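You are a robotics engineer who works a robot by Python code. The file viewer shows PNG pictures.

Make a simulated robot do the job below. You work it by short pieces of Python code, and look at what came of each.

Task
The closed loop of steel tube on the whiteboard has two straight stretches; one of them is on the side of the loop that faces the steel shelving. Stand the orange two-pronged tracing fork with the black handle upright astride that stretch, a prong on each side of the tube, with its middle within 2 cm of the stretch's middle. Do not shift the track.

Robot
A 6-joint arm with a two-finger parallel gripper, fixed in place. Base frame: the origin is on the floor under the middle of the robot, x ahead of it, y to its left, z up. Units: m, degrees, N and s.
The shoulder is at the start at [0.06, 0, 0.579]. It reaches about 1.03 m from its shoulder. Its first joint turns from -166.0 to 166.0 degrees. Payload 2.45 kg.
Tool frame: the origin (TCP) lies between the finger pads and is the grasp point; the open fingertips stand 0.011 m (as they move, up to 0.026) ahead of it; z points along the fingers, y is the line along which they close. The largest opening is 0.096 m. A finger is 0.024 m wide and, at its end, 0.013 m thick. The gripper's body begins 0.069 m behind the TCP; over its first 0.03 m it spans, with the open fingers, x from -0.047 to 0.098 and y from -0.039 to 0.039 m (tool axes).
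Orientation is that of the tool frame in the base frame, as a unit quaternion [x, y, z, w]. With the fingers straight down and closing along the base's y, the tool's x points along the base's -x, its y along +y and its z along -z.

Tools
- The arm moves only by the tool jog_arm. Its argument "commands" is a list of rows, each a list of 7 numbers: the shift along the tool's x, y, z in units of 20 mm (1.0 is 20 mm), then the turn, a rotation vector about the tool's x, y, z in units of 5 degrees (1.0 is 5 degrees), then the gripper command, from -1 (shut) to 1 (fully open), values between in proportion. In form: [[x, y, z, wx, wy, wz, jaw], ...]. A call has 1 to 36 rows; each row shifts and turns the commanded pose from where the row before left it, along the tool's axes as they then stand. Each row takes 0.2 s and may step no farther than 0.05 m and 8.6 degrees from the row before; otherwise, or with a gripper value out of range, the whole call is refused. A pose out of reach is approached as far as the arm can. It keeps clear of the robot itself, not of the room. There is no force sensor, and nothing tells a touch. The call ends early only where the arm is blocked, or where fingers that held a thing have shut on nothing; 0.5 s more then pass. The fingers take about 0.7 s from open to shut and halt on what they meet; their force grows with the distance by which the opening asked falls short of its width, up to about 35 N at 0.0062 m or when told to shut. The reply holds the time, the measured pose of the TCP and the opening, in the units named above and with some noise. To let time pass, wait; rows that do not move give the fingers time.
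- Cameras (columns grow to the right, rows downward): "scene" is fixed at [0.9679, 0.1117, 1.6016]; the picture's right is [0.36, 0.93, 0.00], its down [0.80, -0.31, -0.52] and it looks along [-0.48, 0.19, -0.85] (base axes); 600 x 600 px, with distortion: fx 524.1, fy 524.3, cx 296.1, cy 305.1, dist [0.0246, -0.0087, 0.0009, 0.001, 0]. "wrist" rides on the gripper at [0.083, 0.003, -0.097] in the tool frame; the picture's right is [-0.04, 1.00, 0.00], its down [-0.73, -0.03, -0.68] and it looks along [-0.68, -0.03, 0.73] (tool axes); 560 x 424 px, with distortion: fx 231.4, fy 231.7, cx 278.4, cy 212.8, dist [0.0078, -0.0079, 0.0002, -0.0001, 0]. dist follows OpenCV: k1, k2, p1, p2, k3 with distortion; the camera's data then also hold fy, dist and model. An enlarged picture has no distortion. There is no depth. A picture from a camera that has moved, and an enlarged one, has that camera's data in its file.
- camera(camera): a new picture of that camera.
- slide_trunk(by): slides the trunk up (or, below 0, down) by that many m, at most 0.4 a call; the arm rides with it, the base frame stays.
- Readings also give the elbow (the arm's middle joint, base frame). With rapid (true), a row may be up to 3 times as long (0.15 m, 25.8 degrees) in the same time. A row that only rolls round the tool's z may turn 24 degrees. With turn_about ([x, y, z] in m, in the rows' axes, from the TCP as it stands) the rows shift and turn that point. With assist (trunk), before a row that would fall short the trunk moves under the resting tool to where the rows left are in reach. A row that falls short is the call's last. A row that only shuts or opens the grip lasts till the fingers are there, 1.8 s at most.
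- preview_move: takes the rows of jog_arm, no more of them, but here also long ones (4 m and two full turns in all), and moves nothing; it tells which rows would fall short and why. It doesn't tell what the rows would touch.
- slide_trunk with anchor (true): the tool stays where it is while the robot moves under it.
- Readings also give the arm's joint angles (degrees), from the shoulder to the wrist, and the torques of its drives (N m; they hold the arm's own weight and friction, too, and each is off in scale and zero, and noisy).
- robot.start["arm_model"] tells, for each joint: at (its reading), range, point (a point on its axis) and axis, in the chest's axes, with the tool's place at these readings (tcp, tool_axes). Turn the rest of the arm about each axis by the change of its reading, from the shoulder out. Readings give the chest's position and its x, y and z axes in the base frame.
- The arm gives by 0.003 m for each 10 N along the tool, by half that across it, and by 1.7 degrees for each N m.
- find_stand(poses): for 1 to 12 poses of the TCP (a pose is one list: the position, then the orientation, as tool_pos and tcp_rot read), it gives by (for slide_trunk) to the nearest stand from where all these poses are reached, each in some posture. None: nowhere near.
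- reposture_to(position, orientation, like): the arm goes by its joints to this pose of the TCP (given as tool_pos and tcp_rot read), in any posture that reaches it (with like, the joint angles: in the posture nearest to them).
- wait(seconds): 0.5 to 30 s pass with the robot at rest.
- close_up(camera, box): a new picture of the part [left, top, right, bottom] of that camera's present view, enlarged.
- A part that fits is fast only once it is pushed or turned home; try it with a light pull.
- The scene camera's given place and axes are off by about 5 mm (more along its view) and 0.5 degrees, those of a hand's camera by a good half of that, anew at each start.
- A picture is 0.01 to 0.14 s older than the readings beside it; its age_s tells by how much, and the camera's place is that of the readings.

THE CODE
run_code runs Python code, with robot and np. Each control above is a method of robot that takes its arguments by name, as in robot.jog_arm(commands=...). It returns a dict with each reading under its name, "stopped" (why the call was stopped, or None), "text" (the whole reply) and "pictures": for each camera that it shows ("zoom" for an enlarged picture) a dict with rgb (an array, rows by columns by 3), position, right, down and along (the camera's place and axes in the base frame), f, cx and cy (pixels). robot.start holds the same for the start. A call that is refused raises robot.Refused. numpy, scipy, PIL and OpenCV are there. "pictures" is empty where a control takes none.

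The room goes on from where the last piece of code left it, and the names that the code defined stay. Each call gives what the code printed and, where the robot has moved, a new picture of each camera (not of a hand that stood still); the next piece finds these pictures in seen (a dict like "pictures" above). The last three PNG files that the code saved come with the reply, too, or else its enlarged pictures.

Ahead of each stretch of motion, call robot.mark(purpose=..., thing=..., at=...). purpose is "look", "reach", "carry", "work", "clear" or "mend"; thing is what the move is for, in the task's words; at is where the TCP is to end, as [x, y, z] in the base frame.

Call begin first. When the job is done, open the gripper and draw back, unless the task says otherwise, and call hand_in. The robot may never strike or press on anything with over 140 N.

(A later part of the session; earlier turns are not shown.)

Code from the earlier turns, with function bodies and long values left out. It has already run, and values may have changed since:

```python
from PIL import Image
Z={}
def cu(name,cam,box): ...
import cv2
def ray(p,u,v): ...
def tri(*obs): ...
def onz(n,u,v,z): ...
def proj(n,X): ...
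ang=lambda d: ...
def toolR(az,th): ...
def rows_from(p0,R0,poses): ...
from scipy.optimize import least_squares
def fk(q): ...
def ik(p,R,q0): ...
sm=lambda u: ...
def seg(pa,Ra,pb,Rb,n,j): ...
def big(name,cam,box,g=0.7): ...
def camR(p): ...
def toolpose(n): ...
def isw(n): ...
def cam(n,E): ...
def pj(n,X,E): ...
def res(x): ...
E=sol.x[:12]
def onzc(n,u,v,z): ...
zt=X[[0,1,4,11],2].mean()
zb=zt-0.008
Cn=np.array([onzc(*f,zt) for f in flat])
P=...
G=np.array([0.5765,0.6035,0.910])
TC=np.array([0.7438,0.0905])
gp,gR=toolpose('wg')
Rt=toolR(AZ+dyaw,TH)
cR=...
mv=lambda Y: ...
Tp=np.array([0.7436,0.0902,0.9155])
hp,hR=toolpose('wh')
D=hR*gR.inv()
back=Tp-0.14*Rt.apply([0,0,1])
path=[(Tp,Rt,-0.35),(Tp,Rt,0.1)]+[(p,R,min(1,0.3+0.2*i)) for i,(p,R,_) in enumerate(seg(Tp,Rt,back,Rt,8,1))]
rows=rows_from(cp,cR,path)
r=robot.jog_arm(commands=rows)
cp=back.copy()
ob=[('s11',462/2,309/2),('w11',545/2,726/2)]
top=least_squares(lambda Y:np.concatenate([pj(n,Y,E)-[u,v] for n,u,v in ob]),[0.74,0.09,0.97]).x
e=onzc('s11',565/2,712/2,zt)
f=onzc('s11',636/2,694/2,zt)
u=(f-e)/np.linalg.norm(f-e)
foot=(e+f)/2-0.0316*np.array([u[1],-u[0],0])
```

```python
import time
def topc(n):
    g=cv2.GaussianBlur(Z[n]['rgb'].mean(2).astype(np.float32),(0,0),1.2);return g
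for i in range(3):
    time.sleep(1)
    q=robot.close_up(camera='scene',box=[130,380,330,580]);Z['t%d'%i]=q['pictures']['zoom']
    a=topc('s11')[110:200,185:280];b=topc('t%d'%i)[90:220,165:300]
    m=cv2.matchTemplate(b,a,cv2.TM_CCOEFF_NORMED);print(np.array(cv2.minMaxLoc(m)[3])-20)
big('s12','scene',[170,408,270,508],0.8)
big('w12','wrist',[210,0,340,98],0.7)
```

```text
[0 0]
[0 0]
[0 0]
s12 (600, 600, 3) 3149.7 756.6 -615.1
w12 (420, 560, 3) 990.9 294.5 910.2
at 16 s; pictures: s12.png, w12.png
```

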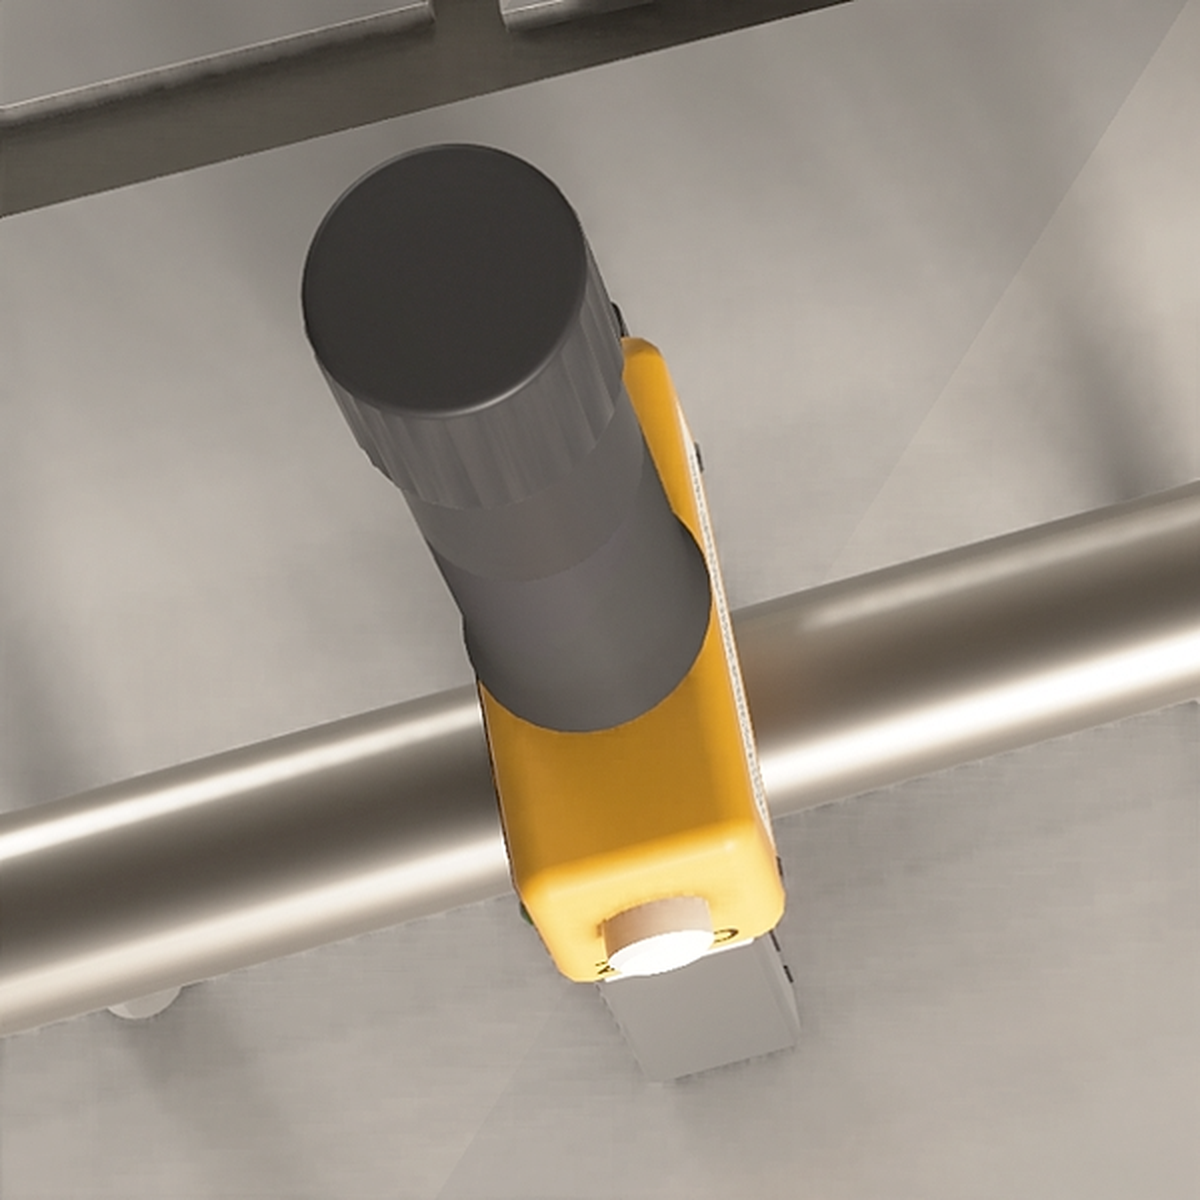

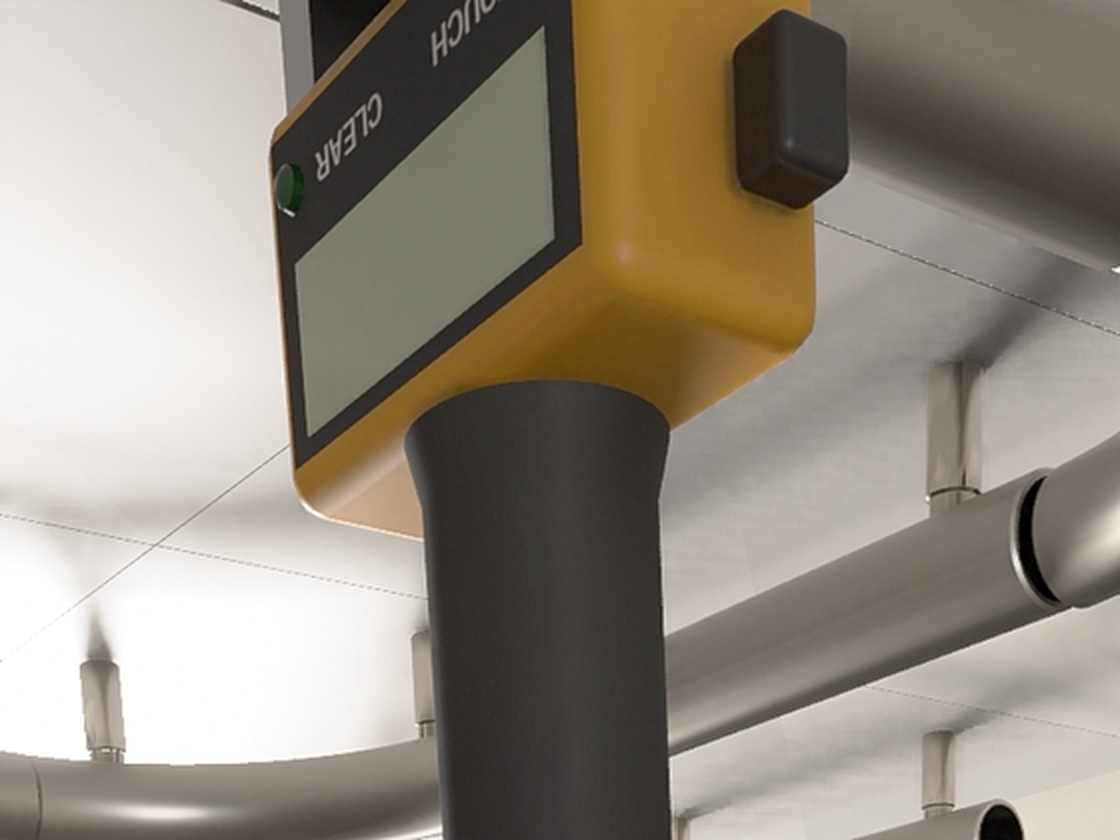

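```python
print(robot.wait(seconds=2)['t'])
big('s13','scene',[170,408,270,508],0.8)
p=cu('w13','wrist',[150,0,414,200]);im=(255*(p['rgb']/255.)**0.6).astype(np.uint8)
im=cv2.resize(im,None,fx=2,fy=2,interpolation=cv2.INTER_CUBIC)
for zz in (0.866,0.92,0.9715):
    Y=np.array([0.7445,0.0895,zz]);uv=2*pj('w13',Y,E);print(zz,uv,2*pj('s13',Y,E));cv2.circle(im,tuple(int(round(x)) for x in uv),2,(255,0,0),-1)
for zz in (0.858,0.912,0.9635): print(zz,2*pj('w7',np.array([0.5765,0.6035,zz]),E))
Image.fromarray(im).save('w13.png')
```

```text
17.8
s13 (600, 600, 3) 3149.7 756.6 -615.1
w13 (420, 560, 3) 485.2 272.2 446.7
0.866 [509.5436 240.2883] [589.1931 608.5574]
0.92 [519.7328 497.4359] [527.9841 473.378 ]
0.9715 [528.3831 715.749 ] [461.4008 326.3295]
0.858 [543.667  272.1458]
0.912 [551.0471 555.786 ]
0.9635 [557.2366 793.6694]
at 18 s; pictures: scene, wrist, s13.png, w13.png
```

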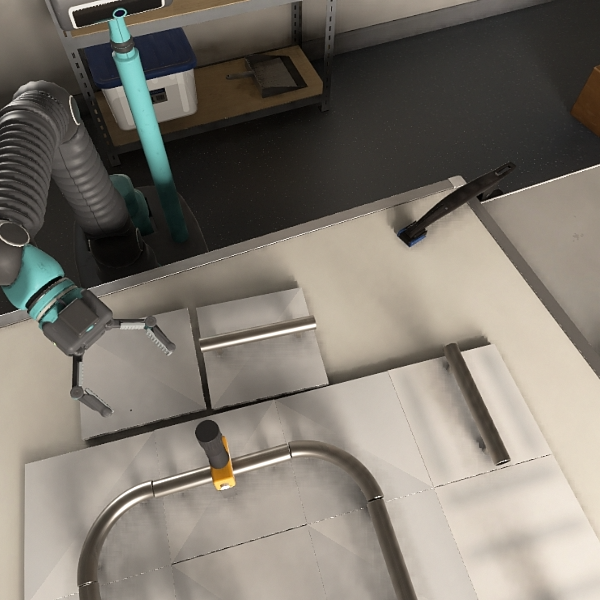

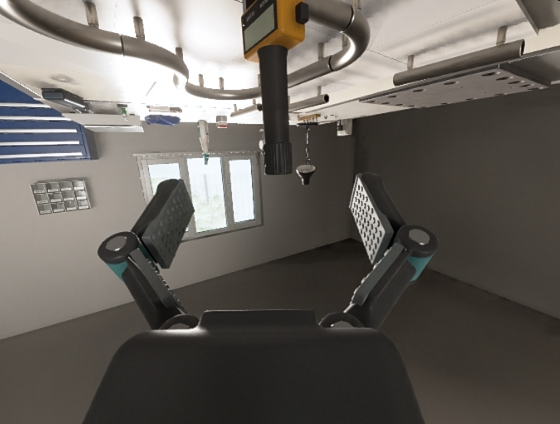

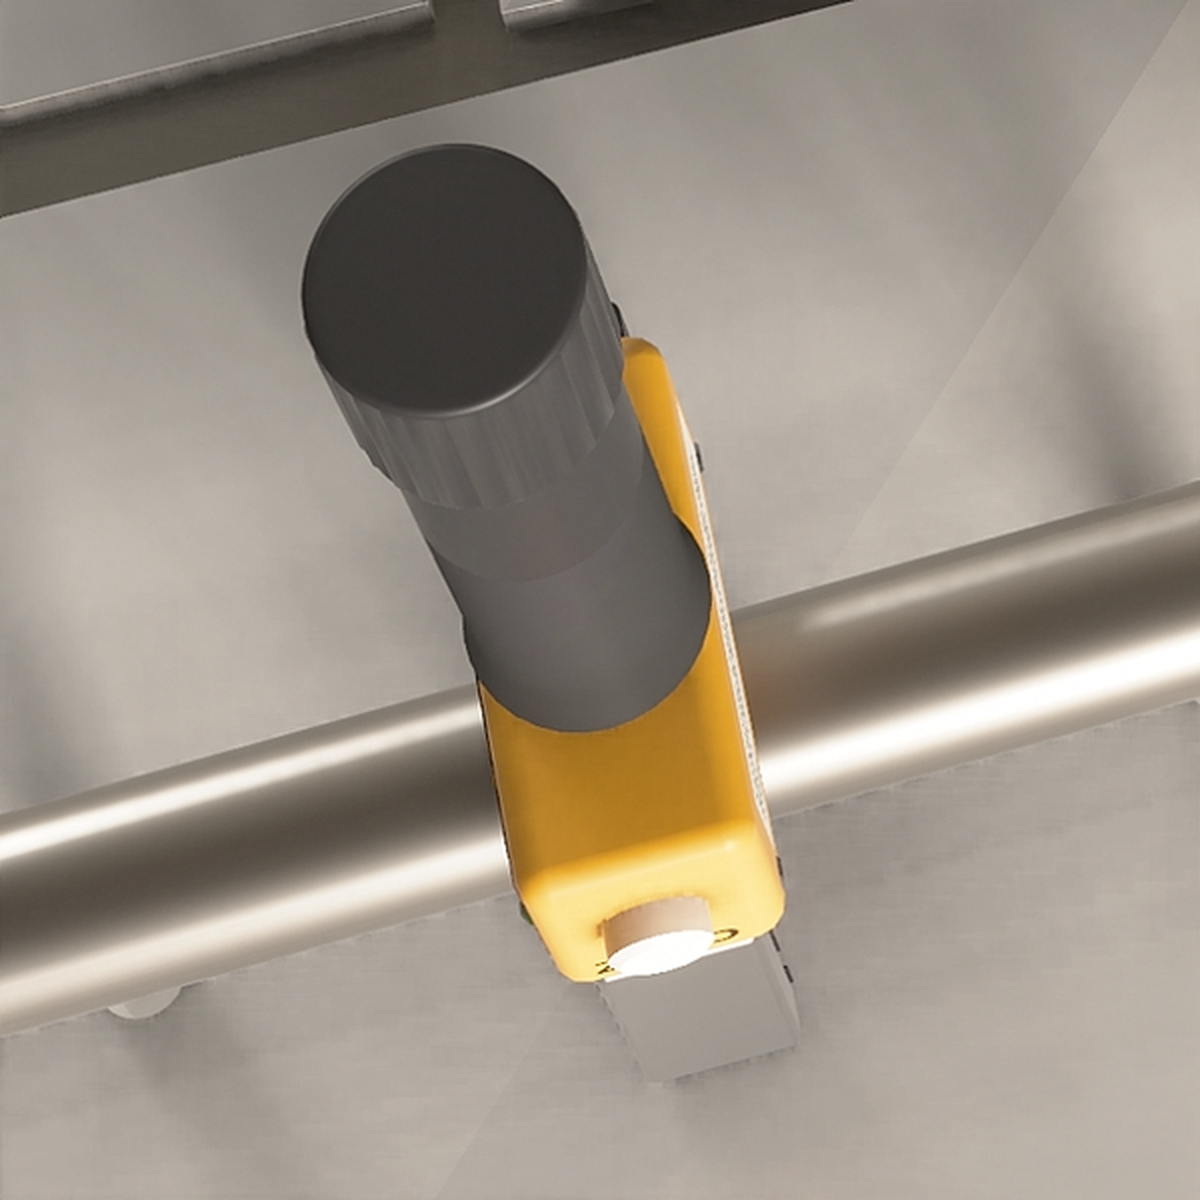

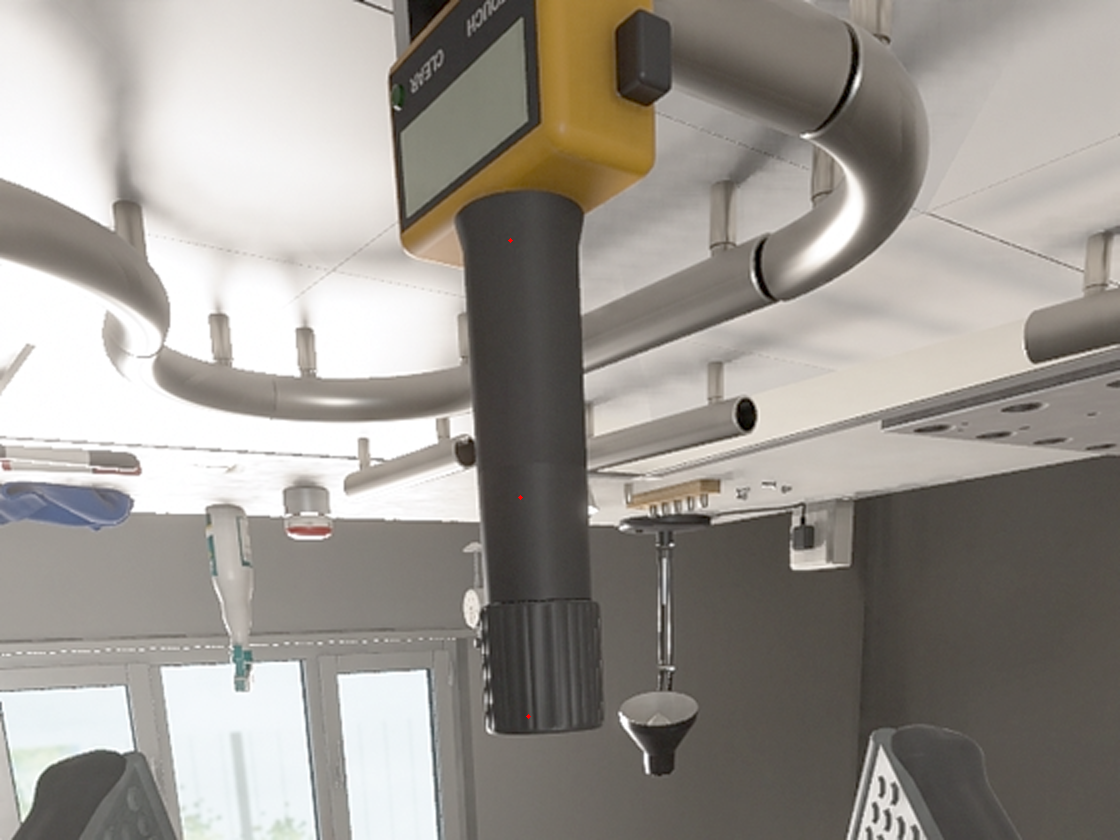

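Request:
hand_in()

```text
Handed in.
```

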